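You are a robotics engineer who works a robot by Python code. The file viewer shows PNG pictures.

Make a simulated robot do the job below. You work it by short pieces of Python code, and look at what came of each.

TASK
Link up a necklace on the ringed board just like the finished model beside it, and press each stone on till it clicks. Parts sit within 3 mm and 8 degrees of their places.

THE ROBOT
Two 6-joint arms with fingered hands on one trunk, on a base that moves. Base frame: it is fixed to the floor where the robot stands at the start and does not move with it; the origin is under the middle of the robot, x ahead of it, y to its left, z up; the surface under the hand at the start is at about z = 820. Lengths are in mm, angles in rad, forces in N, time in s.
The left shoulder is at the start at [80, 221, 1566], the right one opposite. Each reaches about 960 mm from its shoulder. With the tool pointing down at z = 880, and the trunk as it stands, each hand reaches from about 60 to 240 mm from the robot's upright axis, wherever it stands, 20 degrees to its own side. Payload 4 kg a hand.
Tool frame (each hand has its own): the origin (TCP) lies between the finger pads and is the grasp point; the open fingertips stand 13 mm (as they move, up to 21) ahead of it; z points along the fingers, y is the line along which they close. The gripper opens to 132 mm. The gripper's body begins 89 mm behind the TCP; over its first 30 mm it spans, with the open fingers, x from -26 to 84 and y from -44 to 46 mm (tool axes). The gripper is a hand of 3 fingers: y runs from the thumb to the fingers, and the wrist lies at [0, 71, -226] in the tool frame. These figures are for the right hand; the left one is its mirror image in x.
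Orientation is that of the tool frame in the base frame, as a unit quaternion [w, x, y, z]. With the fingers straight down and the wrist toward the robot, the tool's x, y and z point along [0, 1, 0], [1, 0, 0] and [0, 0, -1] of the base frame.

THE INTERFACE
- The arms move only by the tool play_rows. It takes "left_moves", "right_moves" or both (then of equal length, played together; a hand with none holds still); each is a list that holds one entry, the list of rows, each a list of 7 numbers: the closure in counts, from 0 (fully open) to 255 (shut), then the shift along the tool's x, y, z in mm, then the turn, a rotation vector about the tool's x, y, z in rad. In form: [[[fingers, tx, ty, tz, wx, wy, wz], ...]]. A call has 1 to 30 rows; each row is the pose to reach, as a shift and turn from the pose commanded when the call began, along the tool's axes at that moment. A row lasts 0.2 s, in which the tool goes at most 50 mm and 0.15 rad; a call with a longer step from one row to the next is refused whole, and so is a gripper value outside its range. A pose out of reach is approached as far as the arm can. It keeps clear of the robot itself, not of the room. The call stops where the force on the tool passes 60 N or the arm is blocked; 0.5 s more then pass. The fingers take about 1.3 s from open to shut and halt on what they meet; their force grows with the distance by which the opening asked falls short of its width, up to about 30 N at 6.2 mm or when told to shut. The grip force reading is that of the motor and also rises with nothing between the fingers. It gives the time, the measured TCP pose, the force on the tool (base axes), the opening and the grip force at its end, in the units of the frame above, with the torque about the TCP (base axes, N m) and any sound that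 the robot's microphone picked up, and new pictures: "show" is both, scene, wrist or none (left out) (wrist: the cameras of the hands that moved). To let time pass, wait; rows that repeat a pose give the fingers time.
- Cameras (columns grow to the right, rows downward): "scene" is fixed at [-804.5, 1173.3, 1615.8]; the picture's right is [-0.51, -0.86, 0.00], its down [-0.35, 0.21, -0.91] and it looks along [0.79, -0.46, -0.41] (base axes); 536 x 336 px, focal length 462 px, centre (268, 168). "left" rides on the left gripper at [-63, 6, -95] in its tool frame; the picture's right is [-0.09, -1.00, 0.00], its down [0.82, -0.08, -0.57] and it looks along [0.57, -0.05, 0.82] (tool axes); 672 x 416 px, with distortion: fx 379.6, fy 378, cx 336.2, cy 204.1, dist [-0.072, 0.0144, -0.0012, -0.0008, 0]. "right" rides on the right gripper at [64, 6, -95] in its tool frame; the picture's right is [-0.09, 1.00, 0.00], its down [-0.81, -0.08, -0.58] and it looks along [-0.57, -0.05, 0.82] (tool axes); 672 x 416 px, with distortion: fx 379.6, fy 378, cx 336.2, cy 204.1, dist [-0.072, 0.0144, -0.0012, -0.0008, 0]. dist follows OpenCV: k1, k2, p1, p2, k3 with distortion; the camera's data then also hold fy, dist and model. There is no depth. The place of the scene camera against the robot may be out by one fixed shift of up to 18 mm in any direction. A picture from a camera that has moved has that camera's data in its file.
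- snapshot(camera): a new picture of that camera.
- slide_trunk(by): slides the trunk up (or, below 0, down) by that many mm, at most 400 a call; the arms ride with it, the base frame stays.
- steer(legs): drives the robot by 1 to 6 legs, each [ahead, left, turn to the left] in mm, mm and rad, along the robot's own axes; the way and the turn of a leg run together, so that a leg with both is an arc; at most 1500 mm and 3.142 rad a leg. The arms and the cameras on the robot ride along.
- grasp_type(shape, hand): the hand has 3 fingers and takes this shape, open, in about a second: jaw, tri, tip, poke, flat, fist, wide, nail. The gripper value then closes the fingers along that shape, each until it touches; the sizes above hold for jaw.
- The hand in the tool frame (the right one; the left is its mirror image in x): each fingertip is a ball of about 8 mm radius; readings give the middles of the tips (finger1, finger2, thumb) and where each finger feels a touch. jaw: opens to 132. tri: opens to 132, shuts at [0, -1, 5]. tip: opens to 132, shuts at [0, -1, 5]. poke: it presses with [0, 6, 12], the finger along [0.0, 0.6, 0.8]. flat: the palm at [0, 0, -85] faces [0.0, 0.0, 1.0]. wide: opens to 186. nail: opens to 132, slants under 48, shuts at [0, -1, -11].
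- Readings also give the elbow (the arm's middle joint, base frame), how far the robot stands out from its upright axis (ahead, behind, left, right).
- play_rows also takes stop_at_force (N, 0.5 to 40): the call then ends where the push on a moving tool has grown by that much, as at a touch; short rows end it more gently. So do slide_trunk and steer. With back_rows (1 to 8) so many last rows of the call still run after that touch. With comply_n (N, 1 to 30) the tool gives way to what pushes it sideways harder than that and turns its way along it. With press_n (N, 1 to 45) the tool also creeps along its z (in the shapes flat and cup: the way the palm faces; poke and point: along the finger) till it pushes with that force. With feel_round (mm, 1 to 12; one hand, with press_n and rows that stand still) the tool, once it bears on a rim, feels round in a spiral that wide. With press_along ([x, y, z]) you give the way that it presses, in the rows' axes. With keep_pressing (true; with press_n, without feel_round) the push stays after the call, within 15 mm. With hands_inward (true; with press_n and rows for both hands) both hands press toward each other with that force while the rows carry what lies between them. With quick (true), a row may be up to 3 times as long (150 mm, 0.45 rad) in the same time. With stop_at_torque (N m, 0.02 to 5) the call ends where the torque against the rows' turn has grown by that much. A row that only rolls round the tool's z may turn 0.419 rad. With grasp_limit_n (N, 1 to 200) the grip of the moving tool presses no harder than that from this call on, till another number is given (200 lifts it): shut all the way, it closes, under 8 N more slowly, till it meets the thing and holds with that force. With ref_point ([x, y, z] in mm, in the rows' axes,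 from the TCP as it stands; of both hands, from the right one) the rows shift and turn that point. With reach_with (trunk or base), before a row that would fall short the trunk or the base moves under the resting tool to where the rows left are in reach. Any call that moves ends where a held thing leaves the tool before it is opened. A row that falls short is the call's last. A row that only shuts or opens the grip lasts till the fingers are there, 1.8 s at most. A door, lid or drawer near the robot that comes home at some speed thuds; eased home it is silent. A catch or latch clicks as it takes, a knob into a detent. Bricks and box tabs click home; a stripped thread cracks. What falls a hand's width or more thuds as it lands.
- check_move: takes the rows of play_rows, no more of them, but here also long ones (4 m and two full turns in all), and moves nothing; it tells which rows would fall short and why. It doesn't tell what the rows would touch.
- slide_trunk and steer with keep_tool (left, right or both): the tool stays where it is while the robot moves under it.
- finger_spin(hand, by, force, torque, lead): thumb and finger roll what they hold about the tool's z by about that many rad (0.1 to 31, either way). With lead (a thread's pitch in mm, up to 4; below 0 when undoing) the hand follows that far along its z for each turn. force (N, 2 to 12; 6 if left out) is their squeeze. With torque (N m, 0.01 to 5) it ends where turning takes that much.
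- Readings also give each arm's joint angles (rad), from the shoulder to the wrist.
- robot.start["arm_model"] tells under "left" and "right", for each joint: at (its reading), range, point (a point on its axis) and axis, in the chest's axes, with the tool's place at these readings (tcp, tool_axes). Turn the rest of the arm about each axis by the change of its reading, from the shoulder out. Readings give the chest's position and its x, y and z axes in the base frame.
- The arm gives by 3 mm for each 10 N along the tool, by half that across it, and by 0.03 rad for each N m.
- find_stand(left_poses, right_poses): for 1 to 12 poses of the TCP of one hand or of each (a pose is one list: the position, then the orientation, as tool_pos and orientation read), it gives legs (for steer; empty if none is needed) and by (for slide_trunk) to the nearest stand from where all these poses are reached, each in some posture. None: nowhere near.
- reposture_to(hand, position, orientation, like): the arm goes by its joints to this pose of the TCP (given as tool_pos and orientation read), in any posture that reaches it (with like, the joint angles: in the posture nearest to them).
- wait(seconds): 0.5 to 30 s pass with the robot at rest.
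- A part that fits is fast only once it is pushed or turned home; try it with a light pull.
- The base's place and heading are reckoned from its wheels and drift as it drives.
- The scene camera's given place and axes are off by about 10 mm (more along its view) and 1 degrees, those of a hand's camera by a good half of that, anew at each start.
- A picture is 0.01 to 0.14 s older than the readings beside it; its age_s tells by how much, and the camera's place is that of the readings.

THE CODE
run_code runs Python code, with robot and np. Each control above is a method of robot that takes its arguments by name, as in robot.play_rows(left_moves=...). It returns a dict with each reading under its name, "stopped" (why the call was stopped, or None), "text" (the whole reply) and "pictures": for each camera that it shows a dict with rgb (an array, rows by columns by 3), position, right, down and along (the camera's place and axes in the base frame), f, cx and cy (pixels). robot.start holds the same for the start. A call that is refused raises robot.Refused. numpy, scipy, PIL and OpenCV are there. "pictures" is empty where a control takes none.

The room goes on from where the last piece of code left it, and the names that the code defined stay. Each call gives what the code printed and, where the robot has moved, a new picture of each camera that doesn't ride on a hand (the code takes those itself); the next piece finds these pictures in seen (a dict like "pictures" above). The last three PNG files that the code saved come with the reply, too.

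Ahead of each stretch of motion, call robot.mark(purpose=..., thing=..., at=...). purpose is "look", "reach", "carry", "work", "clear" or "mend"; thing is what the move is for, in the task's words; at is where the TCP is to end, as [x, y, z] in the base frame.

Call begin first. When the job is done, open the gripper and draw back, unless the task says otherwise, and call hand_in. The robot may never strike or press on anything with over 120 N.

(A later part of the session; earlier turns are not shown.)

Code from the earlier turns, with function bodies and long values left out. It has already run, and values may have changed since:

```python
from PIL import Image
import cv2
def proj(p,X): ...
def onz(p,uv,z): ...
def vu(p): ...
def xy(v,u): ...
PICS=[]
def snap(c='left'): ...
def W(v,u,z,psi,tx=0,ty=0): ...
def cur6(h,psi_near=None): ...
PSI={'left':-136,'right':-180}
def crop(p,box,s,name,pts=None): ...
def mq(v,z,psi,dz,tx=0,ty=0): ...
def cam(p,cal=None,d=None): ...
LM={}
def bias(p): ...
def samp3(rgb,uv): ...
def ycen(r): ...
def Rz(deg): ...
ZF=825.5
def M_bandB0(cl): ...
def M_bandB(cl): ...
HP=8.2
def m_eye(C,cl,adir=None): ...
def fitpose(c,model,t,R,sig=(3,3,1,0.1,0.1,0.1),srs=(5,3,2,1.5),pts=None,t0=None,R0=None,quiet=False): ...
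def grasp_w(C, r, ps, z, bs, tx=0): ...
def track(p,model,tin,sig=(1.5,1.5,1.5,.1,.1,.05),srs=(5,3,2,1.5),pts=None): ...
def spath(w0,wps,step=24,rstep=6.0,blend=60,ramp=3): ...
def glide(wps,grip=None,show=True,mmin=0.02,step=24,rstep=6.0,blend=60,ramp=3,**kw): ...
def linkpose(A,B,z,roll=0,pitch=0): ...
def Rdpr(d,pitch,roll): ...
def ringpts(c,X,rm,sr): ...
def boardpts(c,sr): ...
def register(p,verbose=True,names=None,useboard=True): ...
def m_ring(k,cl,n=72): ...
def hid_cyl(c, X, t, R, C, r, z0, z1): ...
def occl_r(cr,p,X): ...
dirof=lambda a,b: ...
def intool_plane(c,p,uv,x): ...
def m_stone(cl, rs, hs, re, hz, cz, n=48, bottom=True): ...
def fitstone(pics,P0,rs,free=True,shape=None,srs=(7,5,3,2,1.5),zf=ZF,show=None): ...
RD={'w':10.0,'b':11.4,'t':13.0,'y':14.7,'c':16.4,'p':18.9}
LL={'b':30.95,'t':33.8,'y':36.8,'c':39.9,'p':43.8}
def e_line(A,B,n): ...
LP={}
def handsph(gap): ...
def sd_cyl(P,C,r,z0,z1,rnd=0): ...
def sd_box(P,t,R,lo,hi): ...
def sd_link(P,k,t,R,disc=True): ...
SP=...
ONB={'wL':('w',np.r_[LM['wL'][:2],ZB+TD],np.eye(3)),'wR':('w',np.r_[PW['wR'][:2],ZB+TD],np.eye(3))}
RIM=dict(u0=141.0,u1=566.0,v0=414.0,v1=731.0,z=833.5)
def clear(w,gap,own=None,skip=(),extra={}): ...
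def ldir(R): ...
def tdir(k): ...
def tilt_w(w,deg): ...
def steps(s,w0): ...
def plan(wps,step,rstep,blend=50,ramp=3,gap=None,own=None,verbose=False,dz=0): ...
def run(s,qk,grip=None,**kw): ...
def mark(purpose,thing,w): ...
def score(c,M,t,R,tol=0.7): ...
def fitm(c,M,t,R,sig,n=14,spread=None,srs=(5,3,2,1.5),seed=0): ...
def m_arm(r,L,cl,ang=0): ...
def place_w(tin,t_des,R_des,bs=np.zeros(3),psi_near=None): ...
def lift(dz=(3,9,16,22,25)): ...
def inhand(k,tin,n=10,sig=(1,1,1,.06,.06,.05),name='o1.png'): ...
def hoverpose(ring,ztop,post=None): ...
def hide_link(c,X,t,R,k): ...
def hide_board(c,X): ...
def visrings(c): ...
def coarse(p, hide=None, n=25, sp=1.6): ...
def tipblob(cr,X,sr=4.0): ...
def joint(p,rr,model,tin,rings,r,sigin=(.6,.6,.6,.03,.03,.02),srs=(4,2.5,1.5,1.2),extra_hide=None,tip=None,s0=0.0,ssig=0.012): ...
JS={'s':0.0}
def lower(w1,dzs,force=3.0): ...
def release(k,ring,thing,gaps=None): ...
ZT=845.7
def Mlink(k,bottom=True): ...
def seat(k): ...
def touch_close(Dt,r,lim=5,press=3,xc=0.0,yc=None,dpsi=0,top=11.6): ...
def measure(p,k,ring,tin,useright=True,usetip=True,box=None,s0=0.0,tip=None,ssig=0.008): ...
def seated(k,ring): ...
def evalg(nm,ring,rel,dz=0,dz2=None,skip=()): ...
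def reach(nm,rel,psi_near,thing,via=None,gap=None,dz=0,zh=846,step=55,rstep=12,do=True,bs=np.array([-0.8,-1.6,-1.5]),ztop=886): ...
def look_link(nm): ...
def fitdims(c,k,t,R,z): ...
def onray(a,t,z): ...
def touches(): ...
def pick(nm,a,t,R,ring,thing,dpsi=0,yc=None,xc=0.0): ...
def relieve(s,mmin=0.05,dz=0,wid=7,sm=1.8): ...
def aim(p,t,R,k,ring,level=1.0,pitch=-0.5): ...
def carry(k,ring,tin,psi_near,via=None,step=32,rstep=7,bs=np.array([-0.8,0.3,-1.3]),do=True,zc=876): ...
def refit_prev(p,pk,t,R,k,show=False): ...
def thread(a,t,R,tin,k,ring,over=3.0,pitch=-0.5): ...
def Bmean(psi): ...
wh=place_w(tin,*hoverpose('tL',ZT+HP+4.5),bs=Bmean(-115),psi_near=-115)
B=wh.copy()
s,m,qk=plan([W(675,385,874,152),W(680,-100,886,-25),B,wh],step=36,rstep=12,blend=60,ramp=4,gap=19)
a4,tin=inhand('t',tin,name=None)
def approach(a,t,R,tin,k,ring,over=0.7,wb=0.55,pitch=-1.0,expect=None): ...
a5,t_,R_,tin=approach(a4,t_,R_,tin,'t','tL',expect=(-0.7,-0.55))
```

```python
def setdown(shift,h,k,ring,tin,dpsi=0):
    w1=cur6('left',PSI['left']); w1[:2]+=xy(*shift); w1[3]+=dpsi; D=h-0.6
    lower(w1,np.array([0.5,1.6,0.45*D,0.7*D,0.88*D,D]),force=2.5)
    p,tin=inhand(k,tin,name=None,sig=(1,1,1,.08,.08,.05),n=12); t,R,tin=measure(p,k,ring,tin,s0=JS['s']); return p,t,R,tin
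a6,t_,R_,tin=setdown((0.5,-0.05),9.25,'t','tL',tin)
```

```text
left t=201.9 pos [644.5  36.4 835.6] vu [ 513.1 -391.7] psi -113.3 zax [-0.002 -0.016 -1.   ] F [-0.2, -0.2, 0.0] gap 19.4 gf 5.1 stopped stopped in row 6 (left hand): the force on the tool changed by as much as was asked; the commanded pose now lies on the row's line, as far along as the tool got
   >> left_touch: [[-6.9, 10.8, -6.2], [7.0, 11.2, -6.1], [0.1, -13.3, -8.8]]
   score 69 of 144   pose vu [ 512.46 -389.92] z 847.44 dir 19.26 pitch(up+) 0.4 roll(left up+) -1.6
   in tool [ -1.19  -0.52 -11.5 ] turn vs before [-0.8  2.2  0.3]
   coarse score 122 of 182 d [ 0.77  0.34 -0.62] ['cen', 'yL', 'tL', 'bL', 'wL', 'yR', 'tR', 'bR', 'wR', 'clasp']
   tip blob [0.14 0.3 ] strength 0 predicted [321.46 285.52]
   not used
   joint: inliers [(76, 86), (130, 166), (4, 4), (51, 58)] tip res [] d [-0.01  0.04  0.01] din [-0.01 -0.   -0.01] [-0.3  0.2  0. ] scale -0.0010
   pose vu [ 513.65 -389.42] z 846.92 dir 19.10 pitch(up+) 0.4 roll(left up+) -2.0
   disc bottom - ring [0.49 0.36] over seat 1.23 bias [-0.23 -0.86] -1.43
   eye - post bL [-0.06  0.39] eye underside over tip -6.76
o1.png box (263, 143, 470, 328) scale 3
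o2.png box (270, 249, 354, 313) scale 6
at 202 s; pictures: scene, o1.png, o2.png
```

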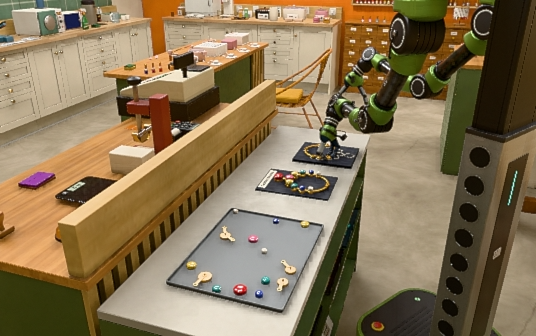

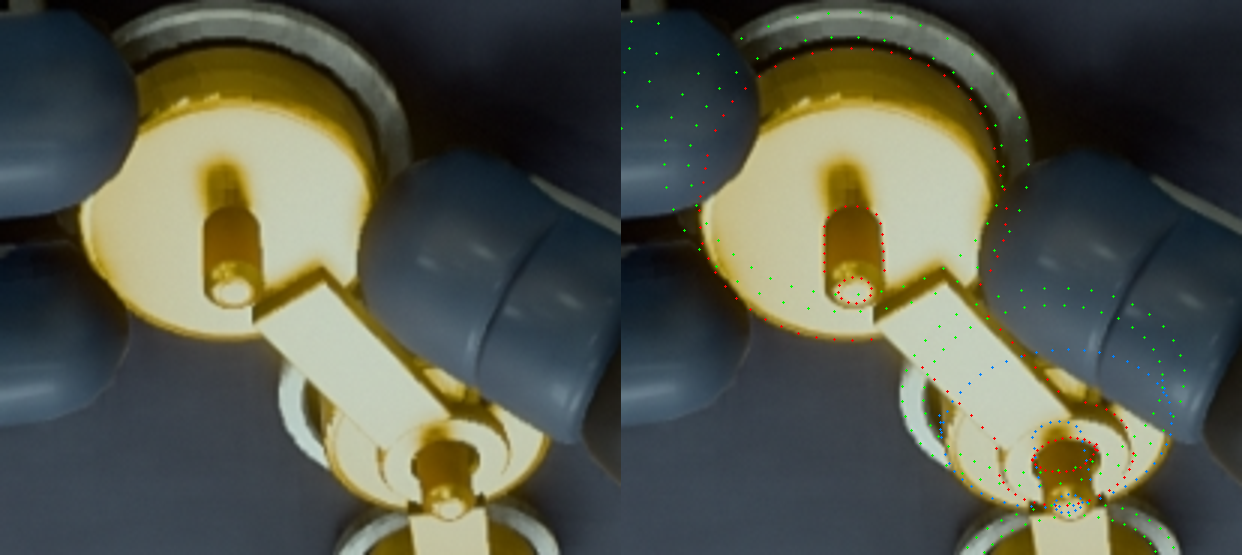

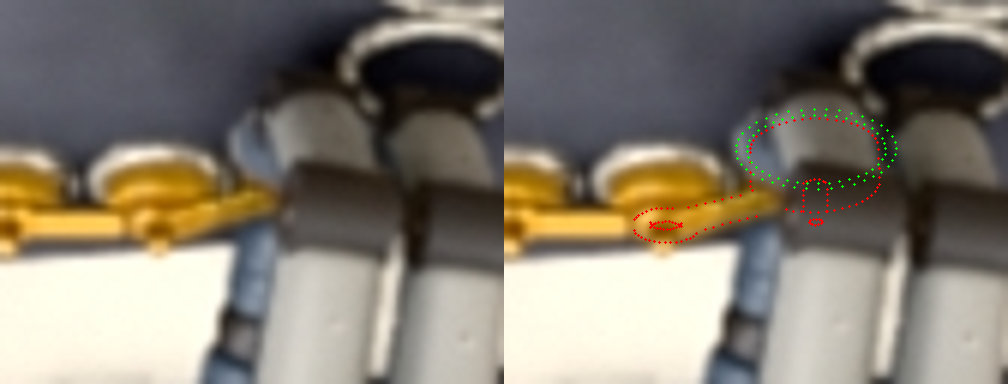

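```python
a7=release('t','tL','link for a teal stone')
print([(p['id'],vu(p['tp']).round().tolist(),round(float(p['tp'][2]))) for p in PICS[74:] if p['cam']=='left' and vu(p['tp'])[1]>0])
```

```text
left t=203.1 pos [644.7  36.4 835.6] vu [ 513.3 -391.8] psi -113.3 zax [-0.001 -0.02  -1.   ] F [-1.0, -0.2, -0.6] gap 30.3 gf 0.0 stopped None
   coarse score 162 of 231 d [ 0.85  0.35 -0.69] ['cen', 'yL', 'tL', 'bL', 'wL', 'yR', 'tR', 'bR', 'wR', 'clasp']
   score 83 of 143   pose vu [ 514.54 -390.5 ] z 845.70 dir 19.65 pitch(up+) 0.6 roll(left up+) 2.1
   disc - ring [ 1.23 -0.46] top over seat 0.00
o1.png box (262, 149, 456, 324) scale 3
   score 73 of 144   pose vu [ 514.68 -390.54] z 845.70 dir 19.58 pitch(up+) 0.0 roll(left up+) 0.0
o2.png box (269, 248, 353, 312) scale 6
[(75, [591.0, 351.0], 844), (76, [595.0, 349.0], 823), (77, [594.0, 348.0], 847), (88, [674.0, 222.0], 845), (89, [673.0, 219.0], 846), (98, [619.0, 182.0], 845), (99, [621.0, 182.0], 847), (111, [665.0, 422.0], 846), (112, [670.0, 421.0], 846)]
at 203 s; pictures: scene, o1.png, o2.png
```

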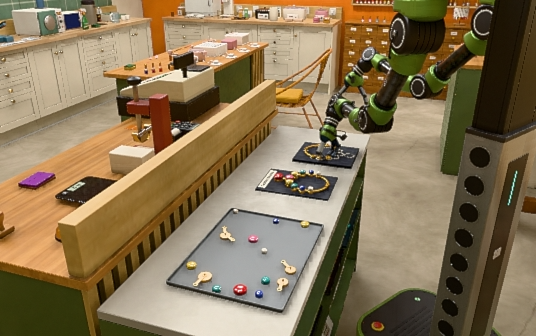

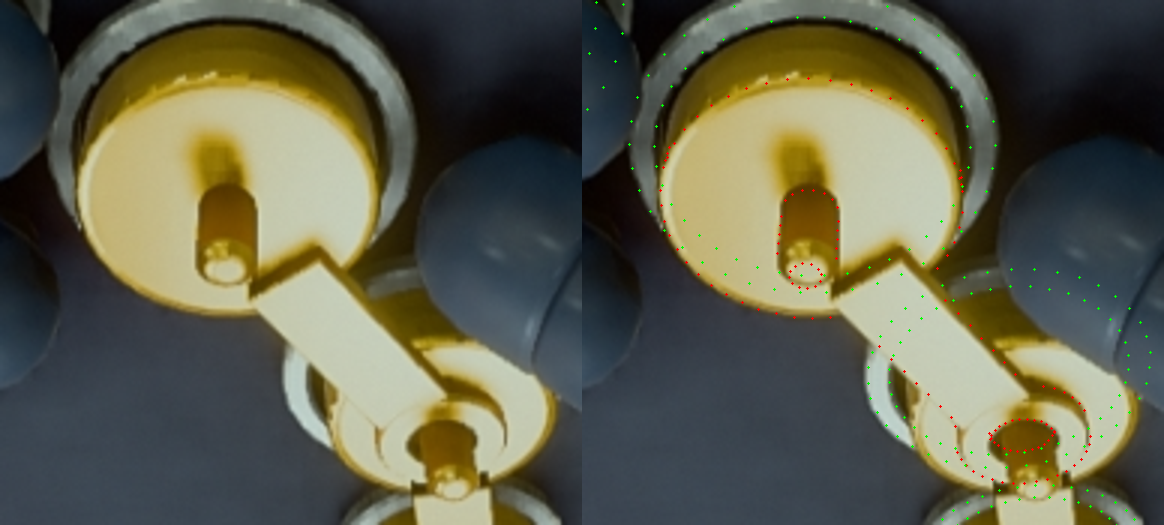

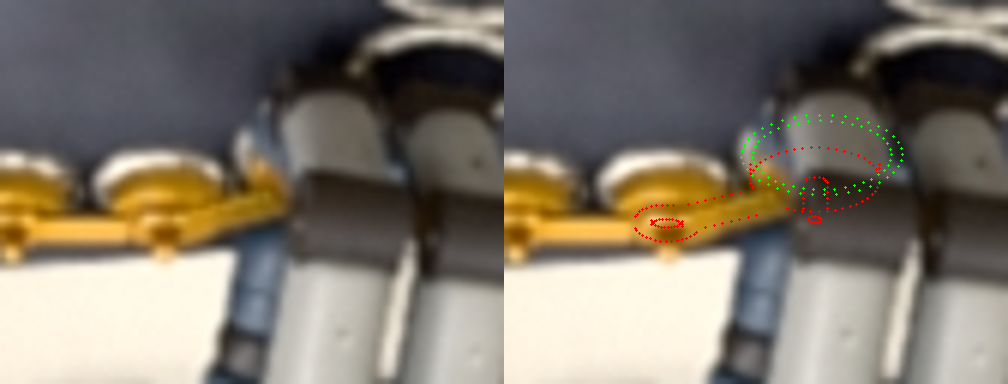

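```python
def profile(p,axis,fixed,rng,z):
    c=cam(p); s=np.arange(rng[0],rng[1],0.2); out=0
    for f in fixed:
        X=np.array([np.r_[xy(*((f,x) if axis=='u' else (x,f))),z] for x in s]); out=out+samp3(c['rgb'],proj(c,X)).mean(1)/len(fixed)
    return s,out,vu(c['position'])[1 if axis=='u' else 0],c['position'][2]
def prof_img(items,name):
    im=np.full((260*len(items),1100,3),255,np.uint8)
    for j,(lab,(s,v,cp_,cz)) in enumerate(items):
        x=((s-s[0])/(s[-1]-s[0])*1040+30).astype(int); y=(260*j+240-v).astype(int); cv2.polylines(im,[np.stack([x,y],1)],False,(0,0,0),1)
        for k in np.arange(np.ceil(s[0]/2)*2,s[-1],2): xx=int((k-s[0])/(s[-1]-s[0])*1040+30); cv2.line(im,(xx,260*j+20),(xx,260*j+245),(220,220,220),1); cv2.putText(im,str(int(k)),(xx-12,260*j+257),0,.35,(255,0,0),1)
        cv2.putText(im,'%s cam at %.0f z %.0f'%(lab,cp_,cz),(40,260*j+16),0,.5,(0,0,255),1)
    Image.fromarray(im).save(name)
prof_img([('98',profile(PICS[98],'u',[600,605,610],(110,160),ZF)),('24',profile(PICS[24],'u',[520,525,530],(120,170),ZF)),('21',profile(PICS[21],'u',[500,505,510],(120,170),ZF)),('8',profile(PICS[8],'u',[500,505,510],(110,160),ZF))],'m.png')
Image.fromarray(np.vstack([np.hstack([PICS[75]['rgb'],PICS[77]['rgb']]),np.hstack([PICS[98]['rgb'],PICS[111]['rgb']])])).save('m2.png')
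```

```text
at 203 s; pictures: m.png, m2.png
```

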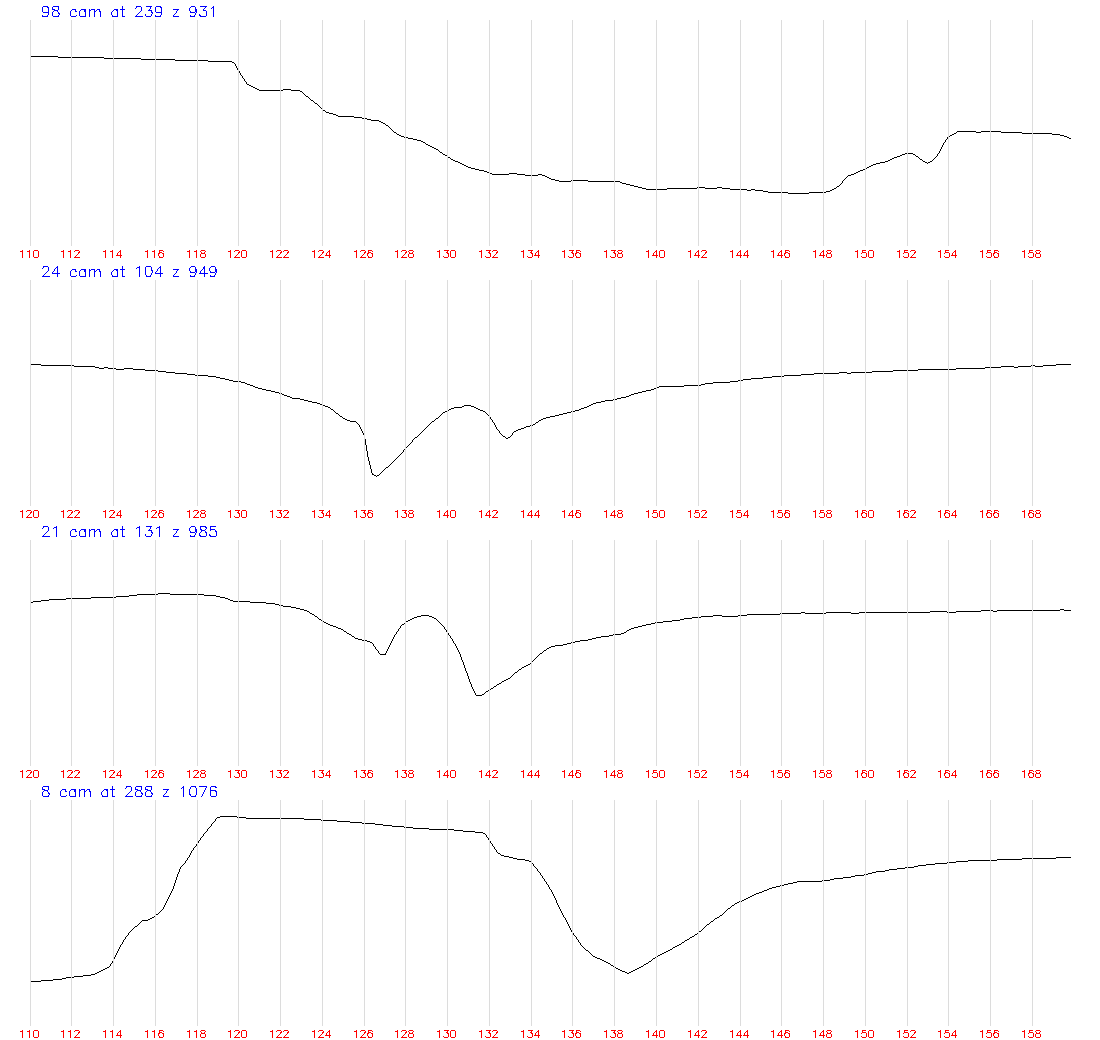

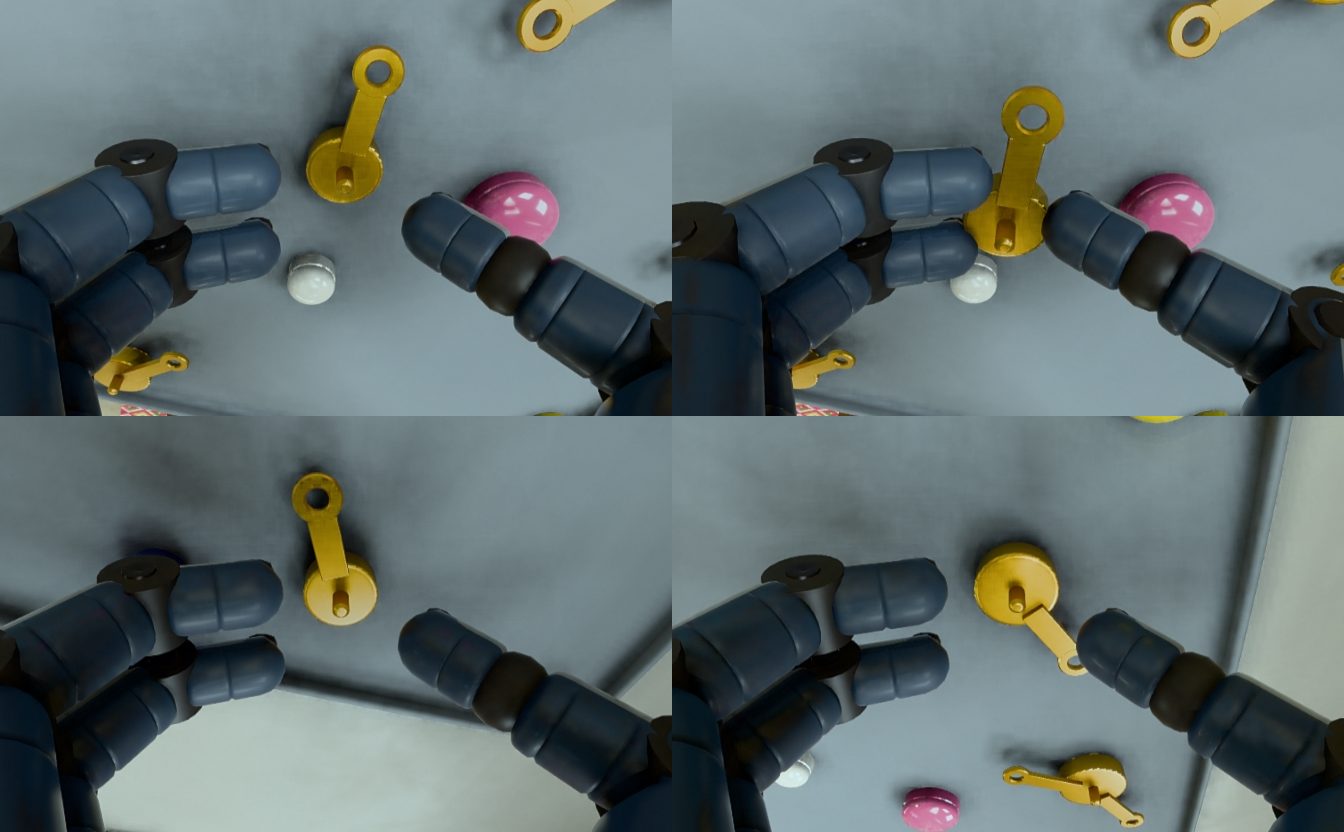

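```python
for i,uvs in [(75,[(140,399.5),(200,410)]),(77,[(150,404),(190,411)])]: print(i,[vu(x).round(1) for x in onz(cam(PICS[i]),np.array(uvs,float),831.5)])
prof_img([('8',profile(PICS[8],'v',[400,430,460],(400,430),831)),('75',profile(PICS[75],'v',[365,370,375],(395,435),831)),('111',profile(PICS[111],'v',[395,400,405],(715,750),831)),('8',profile(PICS[8],'v',[350,360,370],(715,750),831))],'m.png')
for rel in (-132,-137,-142): evalg('l5','yR',rel)
for dz in (40,60,80):
    print('dz',dz)
    for rel in (-62,-66): evalg('l6','yL',rel,dz=dz,skip=('l5',))
    evalg('c','cen',4,dz=dz)
```

```text
75 [array([417.9, 390.9]), array([420.4, 358.7])]
77 [array([411.4, 383.6]), array([413.2, 361.3])]
l5 yR rel -132 | pick psi -39 J7 -1.60 m 0.37 [('rim', -0.6), ('t1', 2.4)] closed [('rim', 2.6)] | place psi -176 J7 -1.81 m 0.33  0.36 [('BtR', 6.9)]
l5 yR rel -137 | pick psi -44 J7 -1.68 m 0.37 [('rim', 0.8), ('t1', 5.1)] closed [('rim', 3.8)] | place psi -181 J7 -1.89 m 0.35  0.38 [('BtR', 4.6)]
l5 yR rel -142 | pick psi -49 J7 -1.75 m 0.36 [('rim', 2.5), ('l6', 6.0)] closed [('l5', 3.1)] | place psi -186 J7 -1.97 m 0.37  0.39 [('BtR', 2.3)]
dz 40
l6 yL rel -62 | pick psi -100 J7 -2.58 m 0.35 [('rim', 1.9), ('l6', 3.3)] closed [('l6', -1.6)] | place psi -17 J7 0.62 m 0.12  0.06 [('BtL', 0.3)]
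l6 yL rel -66 | pick psi -104 J7 -2.68 m 0.32 [('rim', 0.3), ('l6', 4.7)] closed [('l6', -0.3)] | place psi -21 J7 0.55 m 0.11  0.04 [('BtL', 1.9)]
c cen rel 4 | pick psi -133 J7 -2.70 m 0.31 [('c', 7.9), ('rim', 14.0)] closed [('c', 2.8)] | place psi 4 J7 0.95 m 0.13  0.18 [('ByL', 5.0)]
dz 60
l6 yL rel -62 | pick psi -100 J7 -2.55 m 0.35 [('rim', 1.9), ('l6', 3.3)] closed [('l6', -1.6)] | place psi -17 J7 0.57 m 0.07  0.14 [('BtL', 0.3)]
l6 yL rel -66 | pick psi -104 J7 -2.65 m 0.34 [('rim', 0.3), ('l6', 4.7)] closed [('l6', -0.3)] | place psi -21 J7 0.51 m 0.05  0.13 [('BtL', 1.9)]
c cen rel 4 | pick psi -133 J7 -2.67 m 0.33 [('c', 7.9), ('rim', 14.0)] closed [('c', 2.8)] | place psi 4 J7 0.87 m 0.02  0.11 [('ByL', 5.0)]
dz 80
l6 yL rel -62 | pick psi -100 J7 -2.52 m 0.35 [('rim', 1.9), ('l6', 3.3)] closed [('l6', -1.6)] | place psi -17 --  0.04 [('BtL', 0.3)]
l6 yL rel -66 | pick psi -104 J7 -2.63 m 0.34 [('rim', 0.3), ('l6', 4.7)] closed [('l6', -0.3)] | place psi -21 --  0.01 [('BtL', 1.9)]
c cen rel 4 | pick psi -133 J7 -2.63 m 0.28 [('c', 7.9), ('rim', 14.0)] closed [('c', 2.8)] | place psi 4 -- -- [('ByL', 5.0)]
at 203 s; pictures: m.png
```

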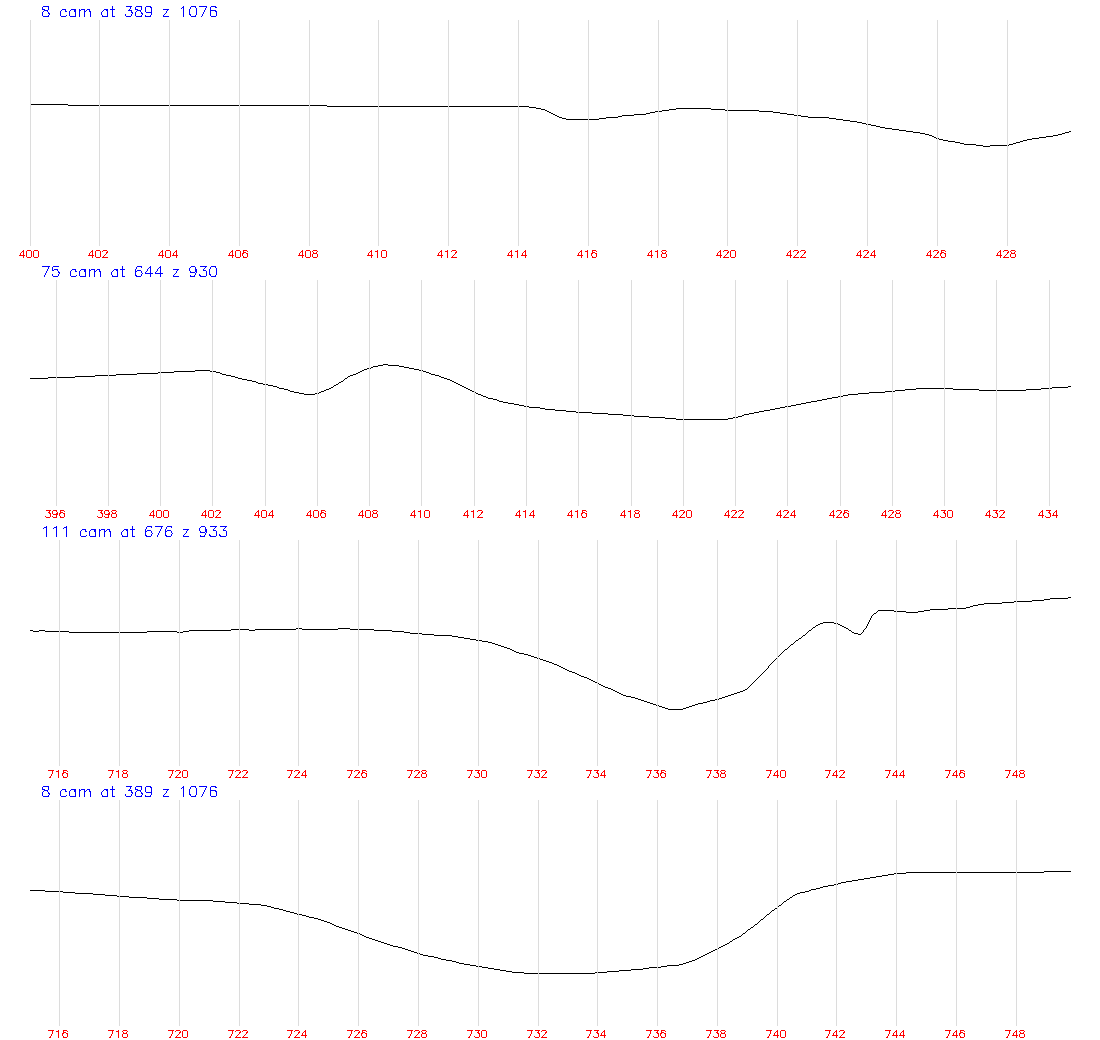

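```python
RIM.update(v0=415.0,v1=738.0,u0=141.5,z=833.2)
o=reach('l5',-139,-46,'link for a yellow stone',via=[W(520,30,886,-105)],gap=35,step=46,rstep=8,do=False)
```

```text
tilt up to 20 deg
[ 515. -390.] [ 839. -114.   -1.   -0.] [-0.44  0.48  0.    1.08 -0.59 -1.92 -1.08] 0.09
[ 515. -390.] [ 854. -114.   -3.    4.] [-0.44  0.42  0.    1.22 -0.6  -1.93 -1.08] 0.08
[ 515. -380.] [ 880. -113.   -5.    9.] [-0.44  0.33  0.    1.42 -0.63 -1.95 -1.09] 0.06
[ 515. -340.] [ 886. -113.   -6.   13.] [-0.41  0.2   0.    1.62 -0.65 -1.93 -1.11] 0.08
[ 516. -296.] [ 886. -112.   -7.   16.] [-0.36  0.08  0.    1.76 -0.66 -1.89 -1.12] 0.12
[ 516. -252.] [ 886. -111.   -6.   18.] [-0.3  -0.02  0.    1.87 -0.68 -1.85 -1.14] 0.16
[ 517. -207.] [ 886. -110.   -5.   19.] [-0.23 -0.11  0.    1.96 -0.7  -1.8  -1.18] 0.21
[ 518. -163.] [ 886. -109.   -4.   19.] [-0.15 -0.19  0.    2.02 -0.72 -1.75 -1.22] 0.25
[ 518. -119.] [ 886. -108.   -2.   19.] [-0.06 -0.25  0.    2.07 -0.74 -1.7  -1.28] 0.3
[519. -75.] [ 886. -107.    0.   18.] [ 0.05 -0.3   0.    2.1  -0.76 -1.65 -1.35] 0.36
[519. -31.] [ 886. -106.    2.   17.] [ 0.17 -0.33  0.    2.13 -0.77 -1.59 -1.44] 0.42
[519.  13.] [ 886. -105.    4.   15.] [ 0.31 -0.34  0.    2.13 -0.76 -1.53 -1.55] 0.47
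[515.  57.] [ 886. -101.    4.   13.] [ 0.45 -0.34  0.    2.14 -0.75 -1.51 -1.62] 0.5
[508. 101.] [886. -95.   4.  12.] [ 0.59 -0.32  0.    2.13 -0.74 -1.51 -1.68] 0.5
[500. 144.] [886. -90.   4.  10.] [ 0.74 -0.29  0.    2.11 -0.73 -1.51 -1.74] 0.5
[493. 187.] [886. -84.   4.   8.] [ 0.88 -0.24  0.    2.07 -0.71 -1.52 -1.8 ] 0.49
[486. 231.] [886. -78.   3.   7.] [ 1.01 -0.18  0.    2.02 -0.7  -1.53 -1.84] 0.47
[478. 274.] [886. -72.   2.   5.] [ 1.13 -0.1   0.    1.95 -0.69 -1.55 -1.88] 0.46
[471. 318.] [886. -66.   2.   4.] [ 1.24 -0.02  0.    1.87 -0.68 -1.57 -1.89] 0.44
[463. 361.] [886. -60.   1.   3.] [ 1.33  0.07  0.    1.77 -0.68 -1.58 -1.89] 0.42
[456. 405.] [886. -54.   1.   2.] [ 1.41  0.17  0.    1.65 -0.68 -1.59 -1.87] 0.41
[449. 446.] [884. -49.   0.   1.] [ 1.47  0.27  0.    1.51 -0.69 -1.6  -1.83] 0.39
[446. 463.] [864. -46.   0.   1.] [ 1.5   0.31  0.    1.39 -0.69 -1.56 -1.78] 0.37
[446. 463.] [850. -46.   0.   0.] [ 1.5   0.32  0.    1.34 -0.69 -1.53 -1.75] 0.37
[446. 463.] [848. -46.   0.   0.] [ 1.5   0.32  0.    1.33 -0.69 -1.52 -1.75] 0.37
  audit: n 25 min margin 0.06 at 2 max joint step 0.21
   rows 25 margin 0.06 max step 44 mm 0.108 rad
   least clearance ('BtL', 5.0) at row 0
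   over the model z>= 886.0
NOT RUN
at 203 s; pictures: none, as the robot has not moved
```

```python
a,t_,R_,Dt=reach('l5',-139,-46,'link for a yellow stone',via=[W(510,30,886,-104)],gap=35,step=46,rstep=8)
Image.fromarray(cv2.resize(a['rgb'],None,fx=2,fy=2,interpolation=cv2.INTER_CUBIC)).save('full.png')
def rightview(name='rv.png'):
    rr=snap('right'); register(rr,useboard=False,verbose=False); cr=cam(rr); G=[]
    for nm,(k,t,R) in ONB.items():
        tip,st=tipblob(cr,t+[0,0,HP]); G.append(t+[0,0,HP]); X=onz(cr,tip,ZT+HP)[0]; print(nm,'tip res px',(tip-proj(cr,t+[0,0,HP])).round(2),'if seated',vu(X-LM[nm]).round(1),'strength %.0f'%st)
    crop(rr,(170,170,410,320),5,name); return rr
rr=rightview()
```

```text
tilt up to 20 deg
   rows 25 margin 0.06 max step 44 mm 0.106 rad
   least clearance ('BtL', 5.0) at row 0
   over the model z>= 886.0
left t=209.2 pos [ 35.4 638.1 843.5] vu [442.  461.5] psi -46.1 zax [ 0.003 -0.    -1.   ] F [-0.5, -0.8, 0.3] gap 34.3 gf 0.1 stopped None
   score 88 of 146   pose vu [444.2 461.5] z 835.37 dir 92.88 pitch(up+) 0.1 roll(left up+) 0.0
   in tool [1.75 1.53 8.22] rel -138.9 [-1.7 -3.9 -3.9]
o1.png box (100, 10, 572, 400) scale 2
wL tip res px [1.23 4.08] if seated [ 0.3 11.6] strength 52
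wR tip res px [-0.61  0.12] if seated [0.5 0.4] strength 85
bR tip res px [ 0.78 -0.41] if seated [-0.  -0.7] strength 72
tR tip res px [-0.32 -0.13] if seated [ 0.2 -0.9] strength 84
bL tip res px [-0.65  2.28] if seated [1.5 6.5] strength 50
tL tip res px [ 0.55 -0.05] if seated [ 0.7 -0.5] strength 65
at 209 s; pictures: scene, o1.png, full.png, rv.png
```

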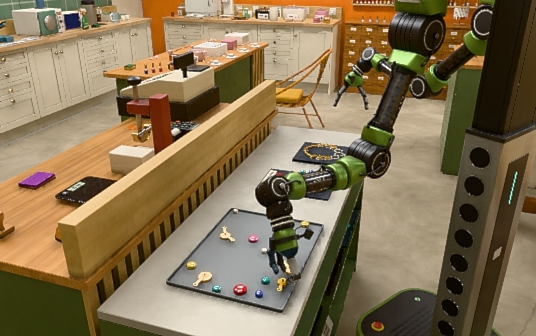

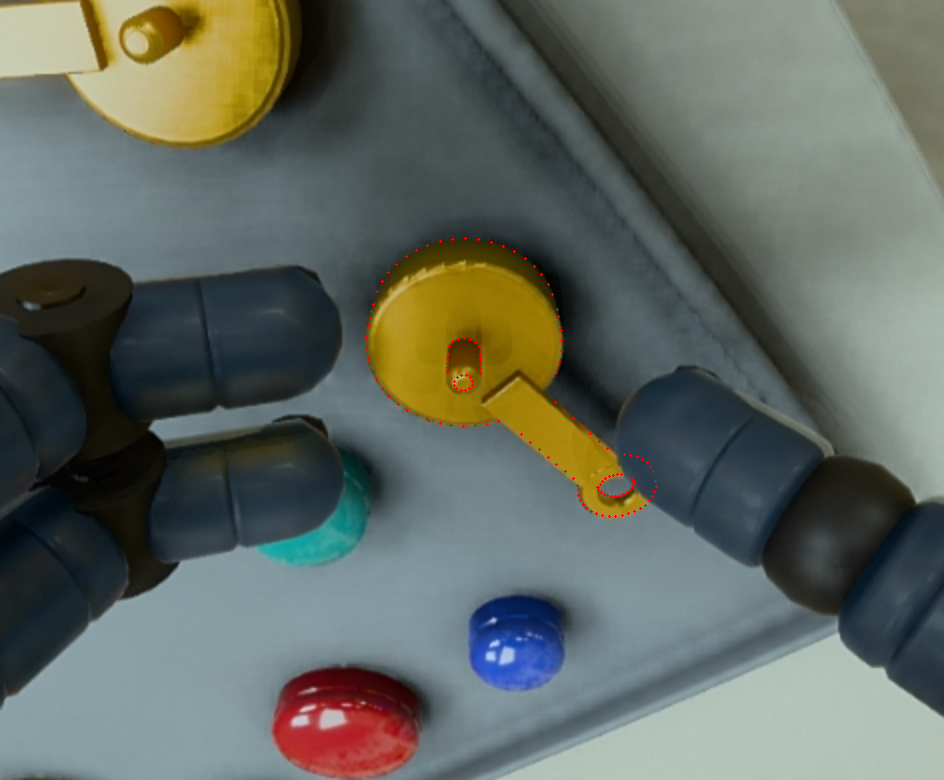

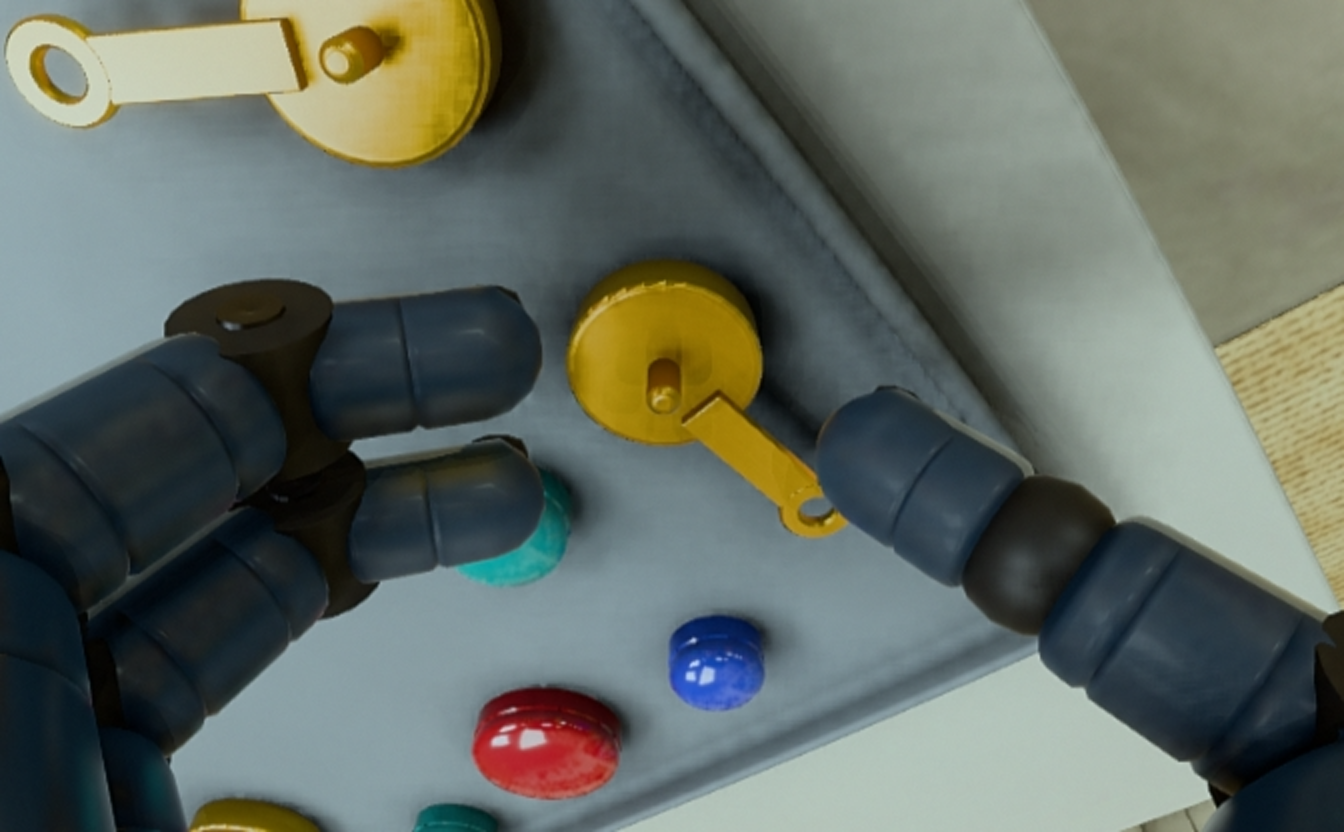

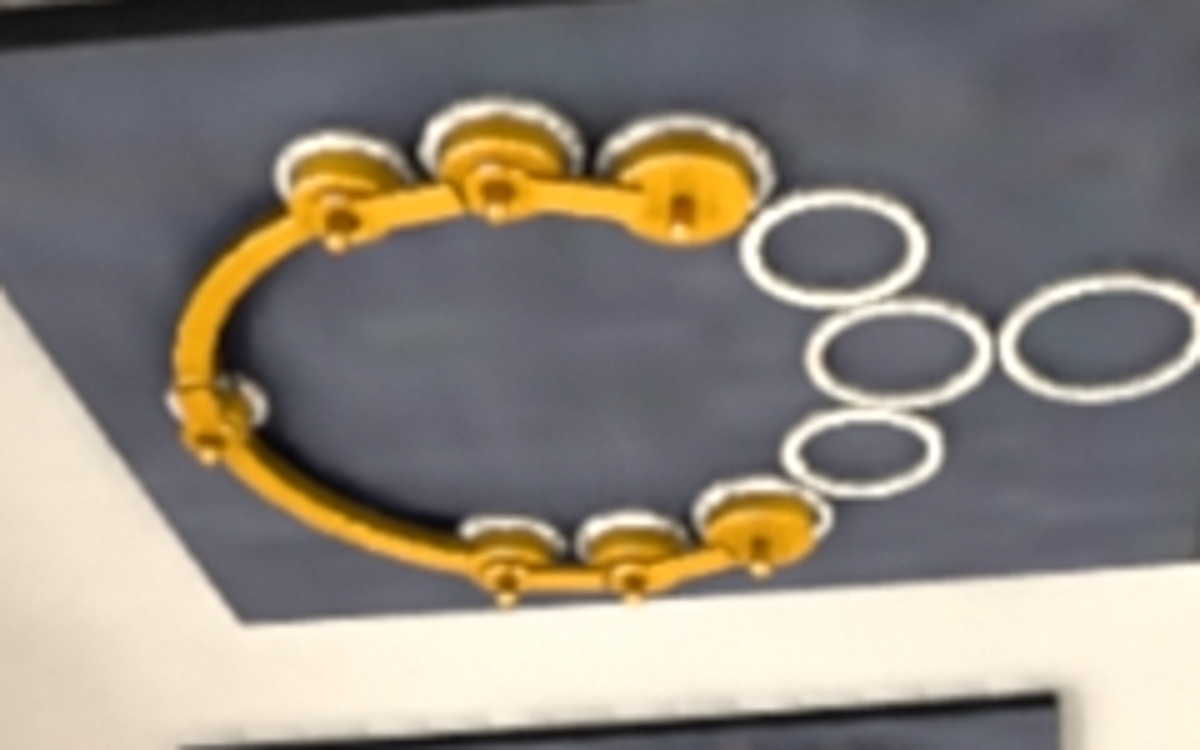

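```python
ONB['tL']=('t',np.r_[LM['tL'][:2]+xy(0.85,-0.45),ZT],ONB['tL'][2])
c=cam(a); rim=[vu(x).round(1) for x in onz(c,np.array([(735,110),(770,95),(880,300),(905,295)])/2.,832.0)]; print('rim inner/outer',rim)
sh=[]; SP['b2']=fitstone([a],(486,522),9.9,free=False,shape=(10.5,5.5),zf=826.5,show=sh)[:2]; fitstone([a],(540,526),17.4,free=False,shape=(10.5,5.5),zf=826.5,show=sh)
Image.fromarray(np.hstack(sh)).save('m.png')
LP['l6']=fitm(c,Mlink('y'),*LP['l6'],sig=(3,3,.7,.003,.003,.06),n=20); LP['l5']=(t_,R_)
w=grasp_w(t_,14.7,-46,ZF-2.7,np.zeros(3)); print(clear(w,34.3,own='l5'))
```

```text
rim inner/outer [array([413.1, 439.9]), array([408.7, 441.3]), array([413.9, 474.6]), array([410.7, 476.3])]
stone vu [484.6 523.1] rs 9.90 re-rs -0.00 hz 10.50 cz 5.50 top 16.0 med 0.34 n 39 offs [-0. -0.]
stone vu [538.6 525.1] rs 17.40 re-rs -0.00 hz 10.50 cz 5.50 top 16.0 med 0.15 n 26 offs [-0. -0.]
   score 88 of 146   pose vu [440.62 404.77] z 835.59 dir -38.85 pitch(up+) 0.0 roll(left up+) -0.0
[('rim', 0.6), ('l6', 6.6), ('l5', 7.0)]
at 209 s; pictures: m.png
```

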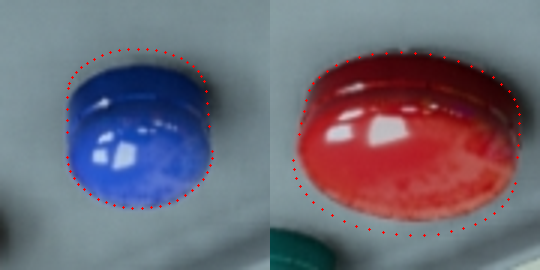

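```python
a3,tin=pick('l5',a,t_,R_,'yR','link for a yellow stone, eye onto the right teal post',dpsi=-0.5,yc=ycen(14.7)-1.5)
```

```text
left t=211.6 pos [ 38.6 641.5 823.7] vu [446.7 462. ] psi -46.6 zax [ 0.  0. -1.] F [-0.1, -0.4, 0.8] gap 35.9 gf 0.1 stopped stopped in row 8 (left hand): the force on the tool changed by as much as was asked; the commanded pose now lies on the row's line, as far along as the tool got
   >> left_touch: [-, -, [-0.8, -26.4, -1.5]]
left t=213.1 pos [ 38.2 641.1 823.5] vu [446.1 462. ] psi -46.6 zax [ 0.  0. -1.] F [-0.1, 0.3, 1.2] gap 23.3 gf 5.1 stopped None
   >> left_touch: [[-7.6, 14.0, -6.8], [7.0, 13.9, -7.7], [-1.1, -14.3, -9.5]]
[[-12.2, 19.3, -11.5], [12.1, 18.8, -11.5], [-0.3, -20.3, -12.3]]
left t=214.5 pos [ 38.2 641.1 847.3] vu [446.1 462. ] psi -46.6 zax [ 0.  0. -1.] F [-0.1, 0.2, -0.8] gap 22.7 gf 4.8 stopped None
   >> left_touch: [[-8.9, 14.4, -8.5], [7.4, 14.8, -7.3], [-1.1, -12.4, -10.2]]
   score 81 of 147   pose vu [445.5  461.36] z 859.48 dir 92.52 pitch(up+) 1.3 roll(left up+) 1.8
   in tool [ -1.22   0.69 -11.72] turn vs before [ 2.  -0.6  0.3]
o1.png box (247, 122, 476, 340) scale 2
at 214 s; pictures: scene, o1.png
```

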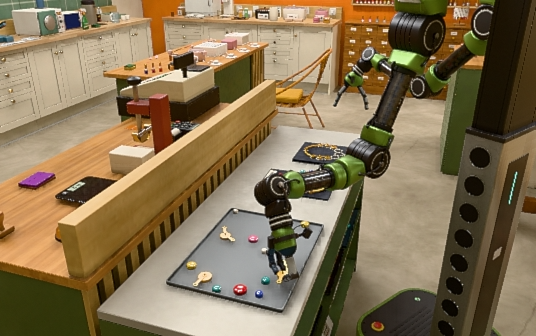

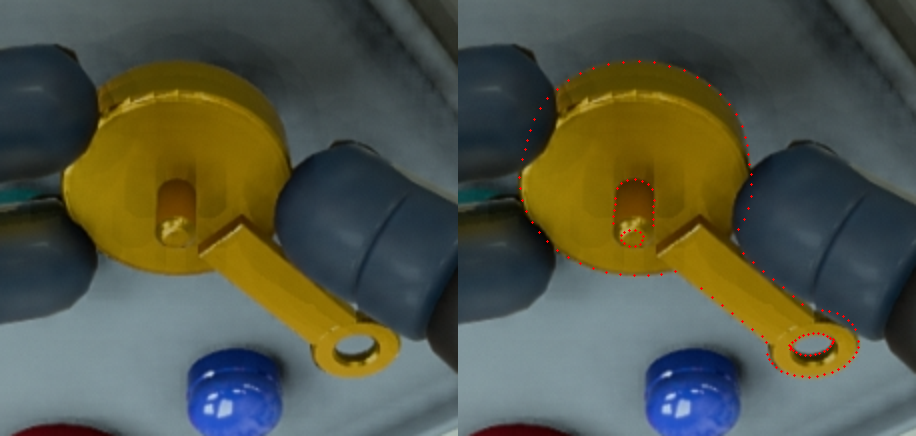

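```python
def carry(k,ring,tin,psi_near,via=None,step=32,rstep=7,do=True,zc=876,dz=0):
    if k=='c': hp=(np.r_[LM[ring][:2],ZT+HP+4.5],Rz(0.5))
    else: hp=hoverpose(ring,ZT+HP+4.5)
    wh=place_w(tin,*hp,psi_near=psi_near); wh[:3]-=Bmean(wh[3]); w0=cur6('left',PSI['left']); B=wh.copy(); B[2]=zc; B[:2]+=xy(0,6)
    if via is None: A=w0+(wh-w0)*0.05; A[2]=zc; via=[A]
    s,m,qk=plan(via+[B,wh],step=step,rstep=rstep,blend=40,ramp=4,gap=2*RD[k]-7,verbose=not do)
    if not do or len(s)>30 or m<0.03: print('NOT RUN'); return
    run(s,qk); a4,tin=inhand(k,tin,name=None); t,R,tin=measure(a4,k,ring,tin)
    return a4,t,R,tin
a4,t_,R_,tin=carry('y','yR',tin,-183,step=39,rstep=7)
```

```text
rows 30 margin 0.27 max step 38 mm 0.095 rad
   least clearance ('BtR', 9.4) at row 29
   over the model z>= 876.0
left t=221.7 pos [694.3 -57.6 846.2] vu [ 489.8 -495.5] psi -184.2 zax [-0.024 -0.035 -0.999] F [-0.5, 0.1, -0.4] gap 22.7 gf 4.5 stopped None
   >> left_touch: [[-6.9, 13.7, -5.6], [7.3, 14.0, -7.3], [-1.0, -14.1, -9.9]]
   score 78 of 145   pose vu [ 489.8  -494.55] z 858.05 dir -44.83 pitch(up+) -1.1 roll(left up+) -1.3
   in tool [ -1.21   0.3  -11.52] turn vs before [-1.6  0.  -0.2]
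   coarse score 131 of 195 d [-1.1   0.06 -0.87] ['pend', 'cen', 'yR', 'tR', 'bR', 'wR']
   tip blob [332.26 245.05] strength 131 predicted [334.97 242.41]
   not used
   joint: inliers [(80, 97), (135, 172), (14, 14), (105, 118)] tip res [] d [-0.02  0.02  0.04] din [ 0.03 -0.01  0.05] [-0.   0.  -0.1] scale 0.0001
   pose vu [ 488.93 -492.96] z 857.16 dir -44.77 pitch(up+) -1.0 roll(left up+) -1.3
   disc bottom - ring [ 0.81 -0.02] over seat 11.46 bias [-1.12 -0.1 ] -1.65
   eye - post tR [0.64 0.71] eye underside over tip 2.65
o1.png box (253, 137, 482, 322) scale 3
o2.png box (283, 198, 367, 262) scale 6
at 222 s; pictures: scene, o1.png, o2.png
```

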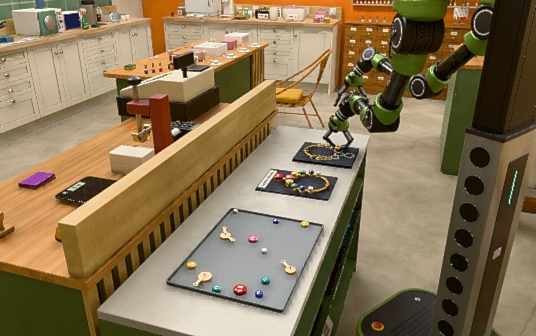

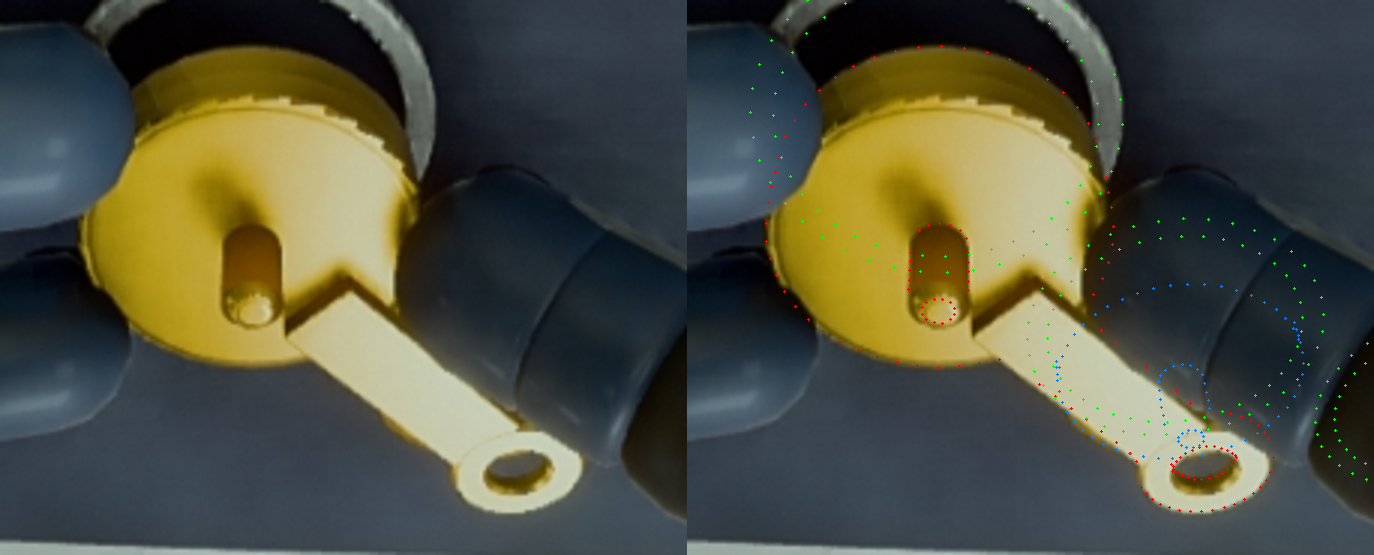

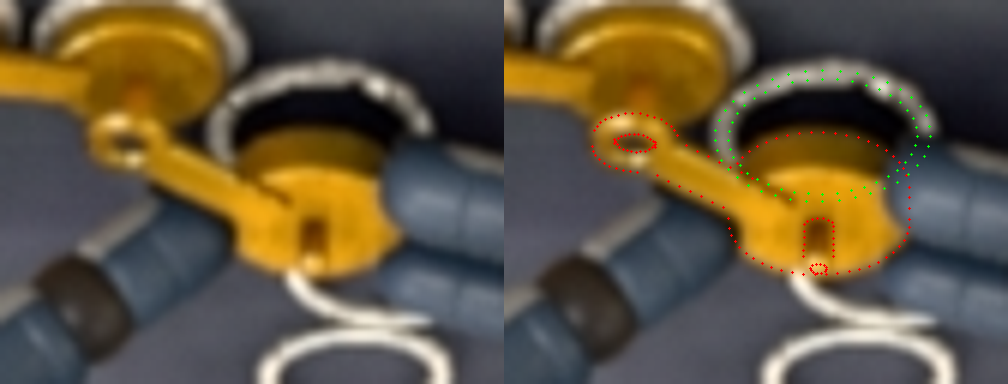

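```python
a5,t_,R_,tin=approach(a4,t_,R_,tin,'y','yR',expect=(-0.1,0.1),over=0.4)
```

```text
shift [-0.49 -0.23] expected drift [-0.1  0.1] [-184.5   -1.3   -0.4] down 2.2
left t=222.8 pos [693.4 -56.9 845.2] vu [ 489.6 -494.3] psi -184.6 zax [-0.022 -0.007 -1.   ] F [0.1, 0.2, -0.3] gap 22.7 gf 5.1 stopped None
   >> left_touch: [[-6.6, 13.6, -5.8], [6.8, 14.2, -6.8], [-1.4, -13.7, -10.4]]
   coarse score 130 of 192 d [-0.57  0.04 -0.67] ['pend', 'cen', 'yR', 'tR', 'bR', 'wR']
   tip blob [331.83 244.33] strength 138 predicted [335.04 240.51]
   not used
   joint: inliers [(84, 93), (133, 177), (14, 14), (97, 115)] tip res [] d [-0.02  0.04  0.04] din [ 0.01 -0.01  0.03] [ 0.1 -0.  -0. ] scale -0.0006
   pose vu [ 488.98 -492.94] z 855.30 dir -45.13 pitch(up+) -0.8 roll(left up+) 0.4
   disc bottom - ring [1.05 0.17] over seat 9.60 bias [-0.36  0.34] -1.31
   eye - post tR [0.51 0.59] eye underside over tip 0.88
o1.png box (253, 137, 483, 322) scale 3
o2.png box (283, 196, 367, 260) scale 6
at 223 s; pictures: scene, o1.png, o2.png
```

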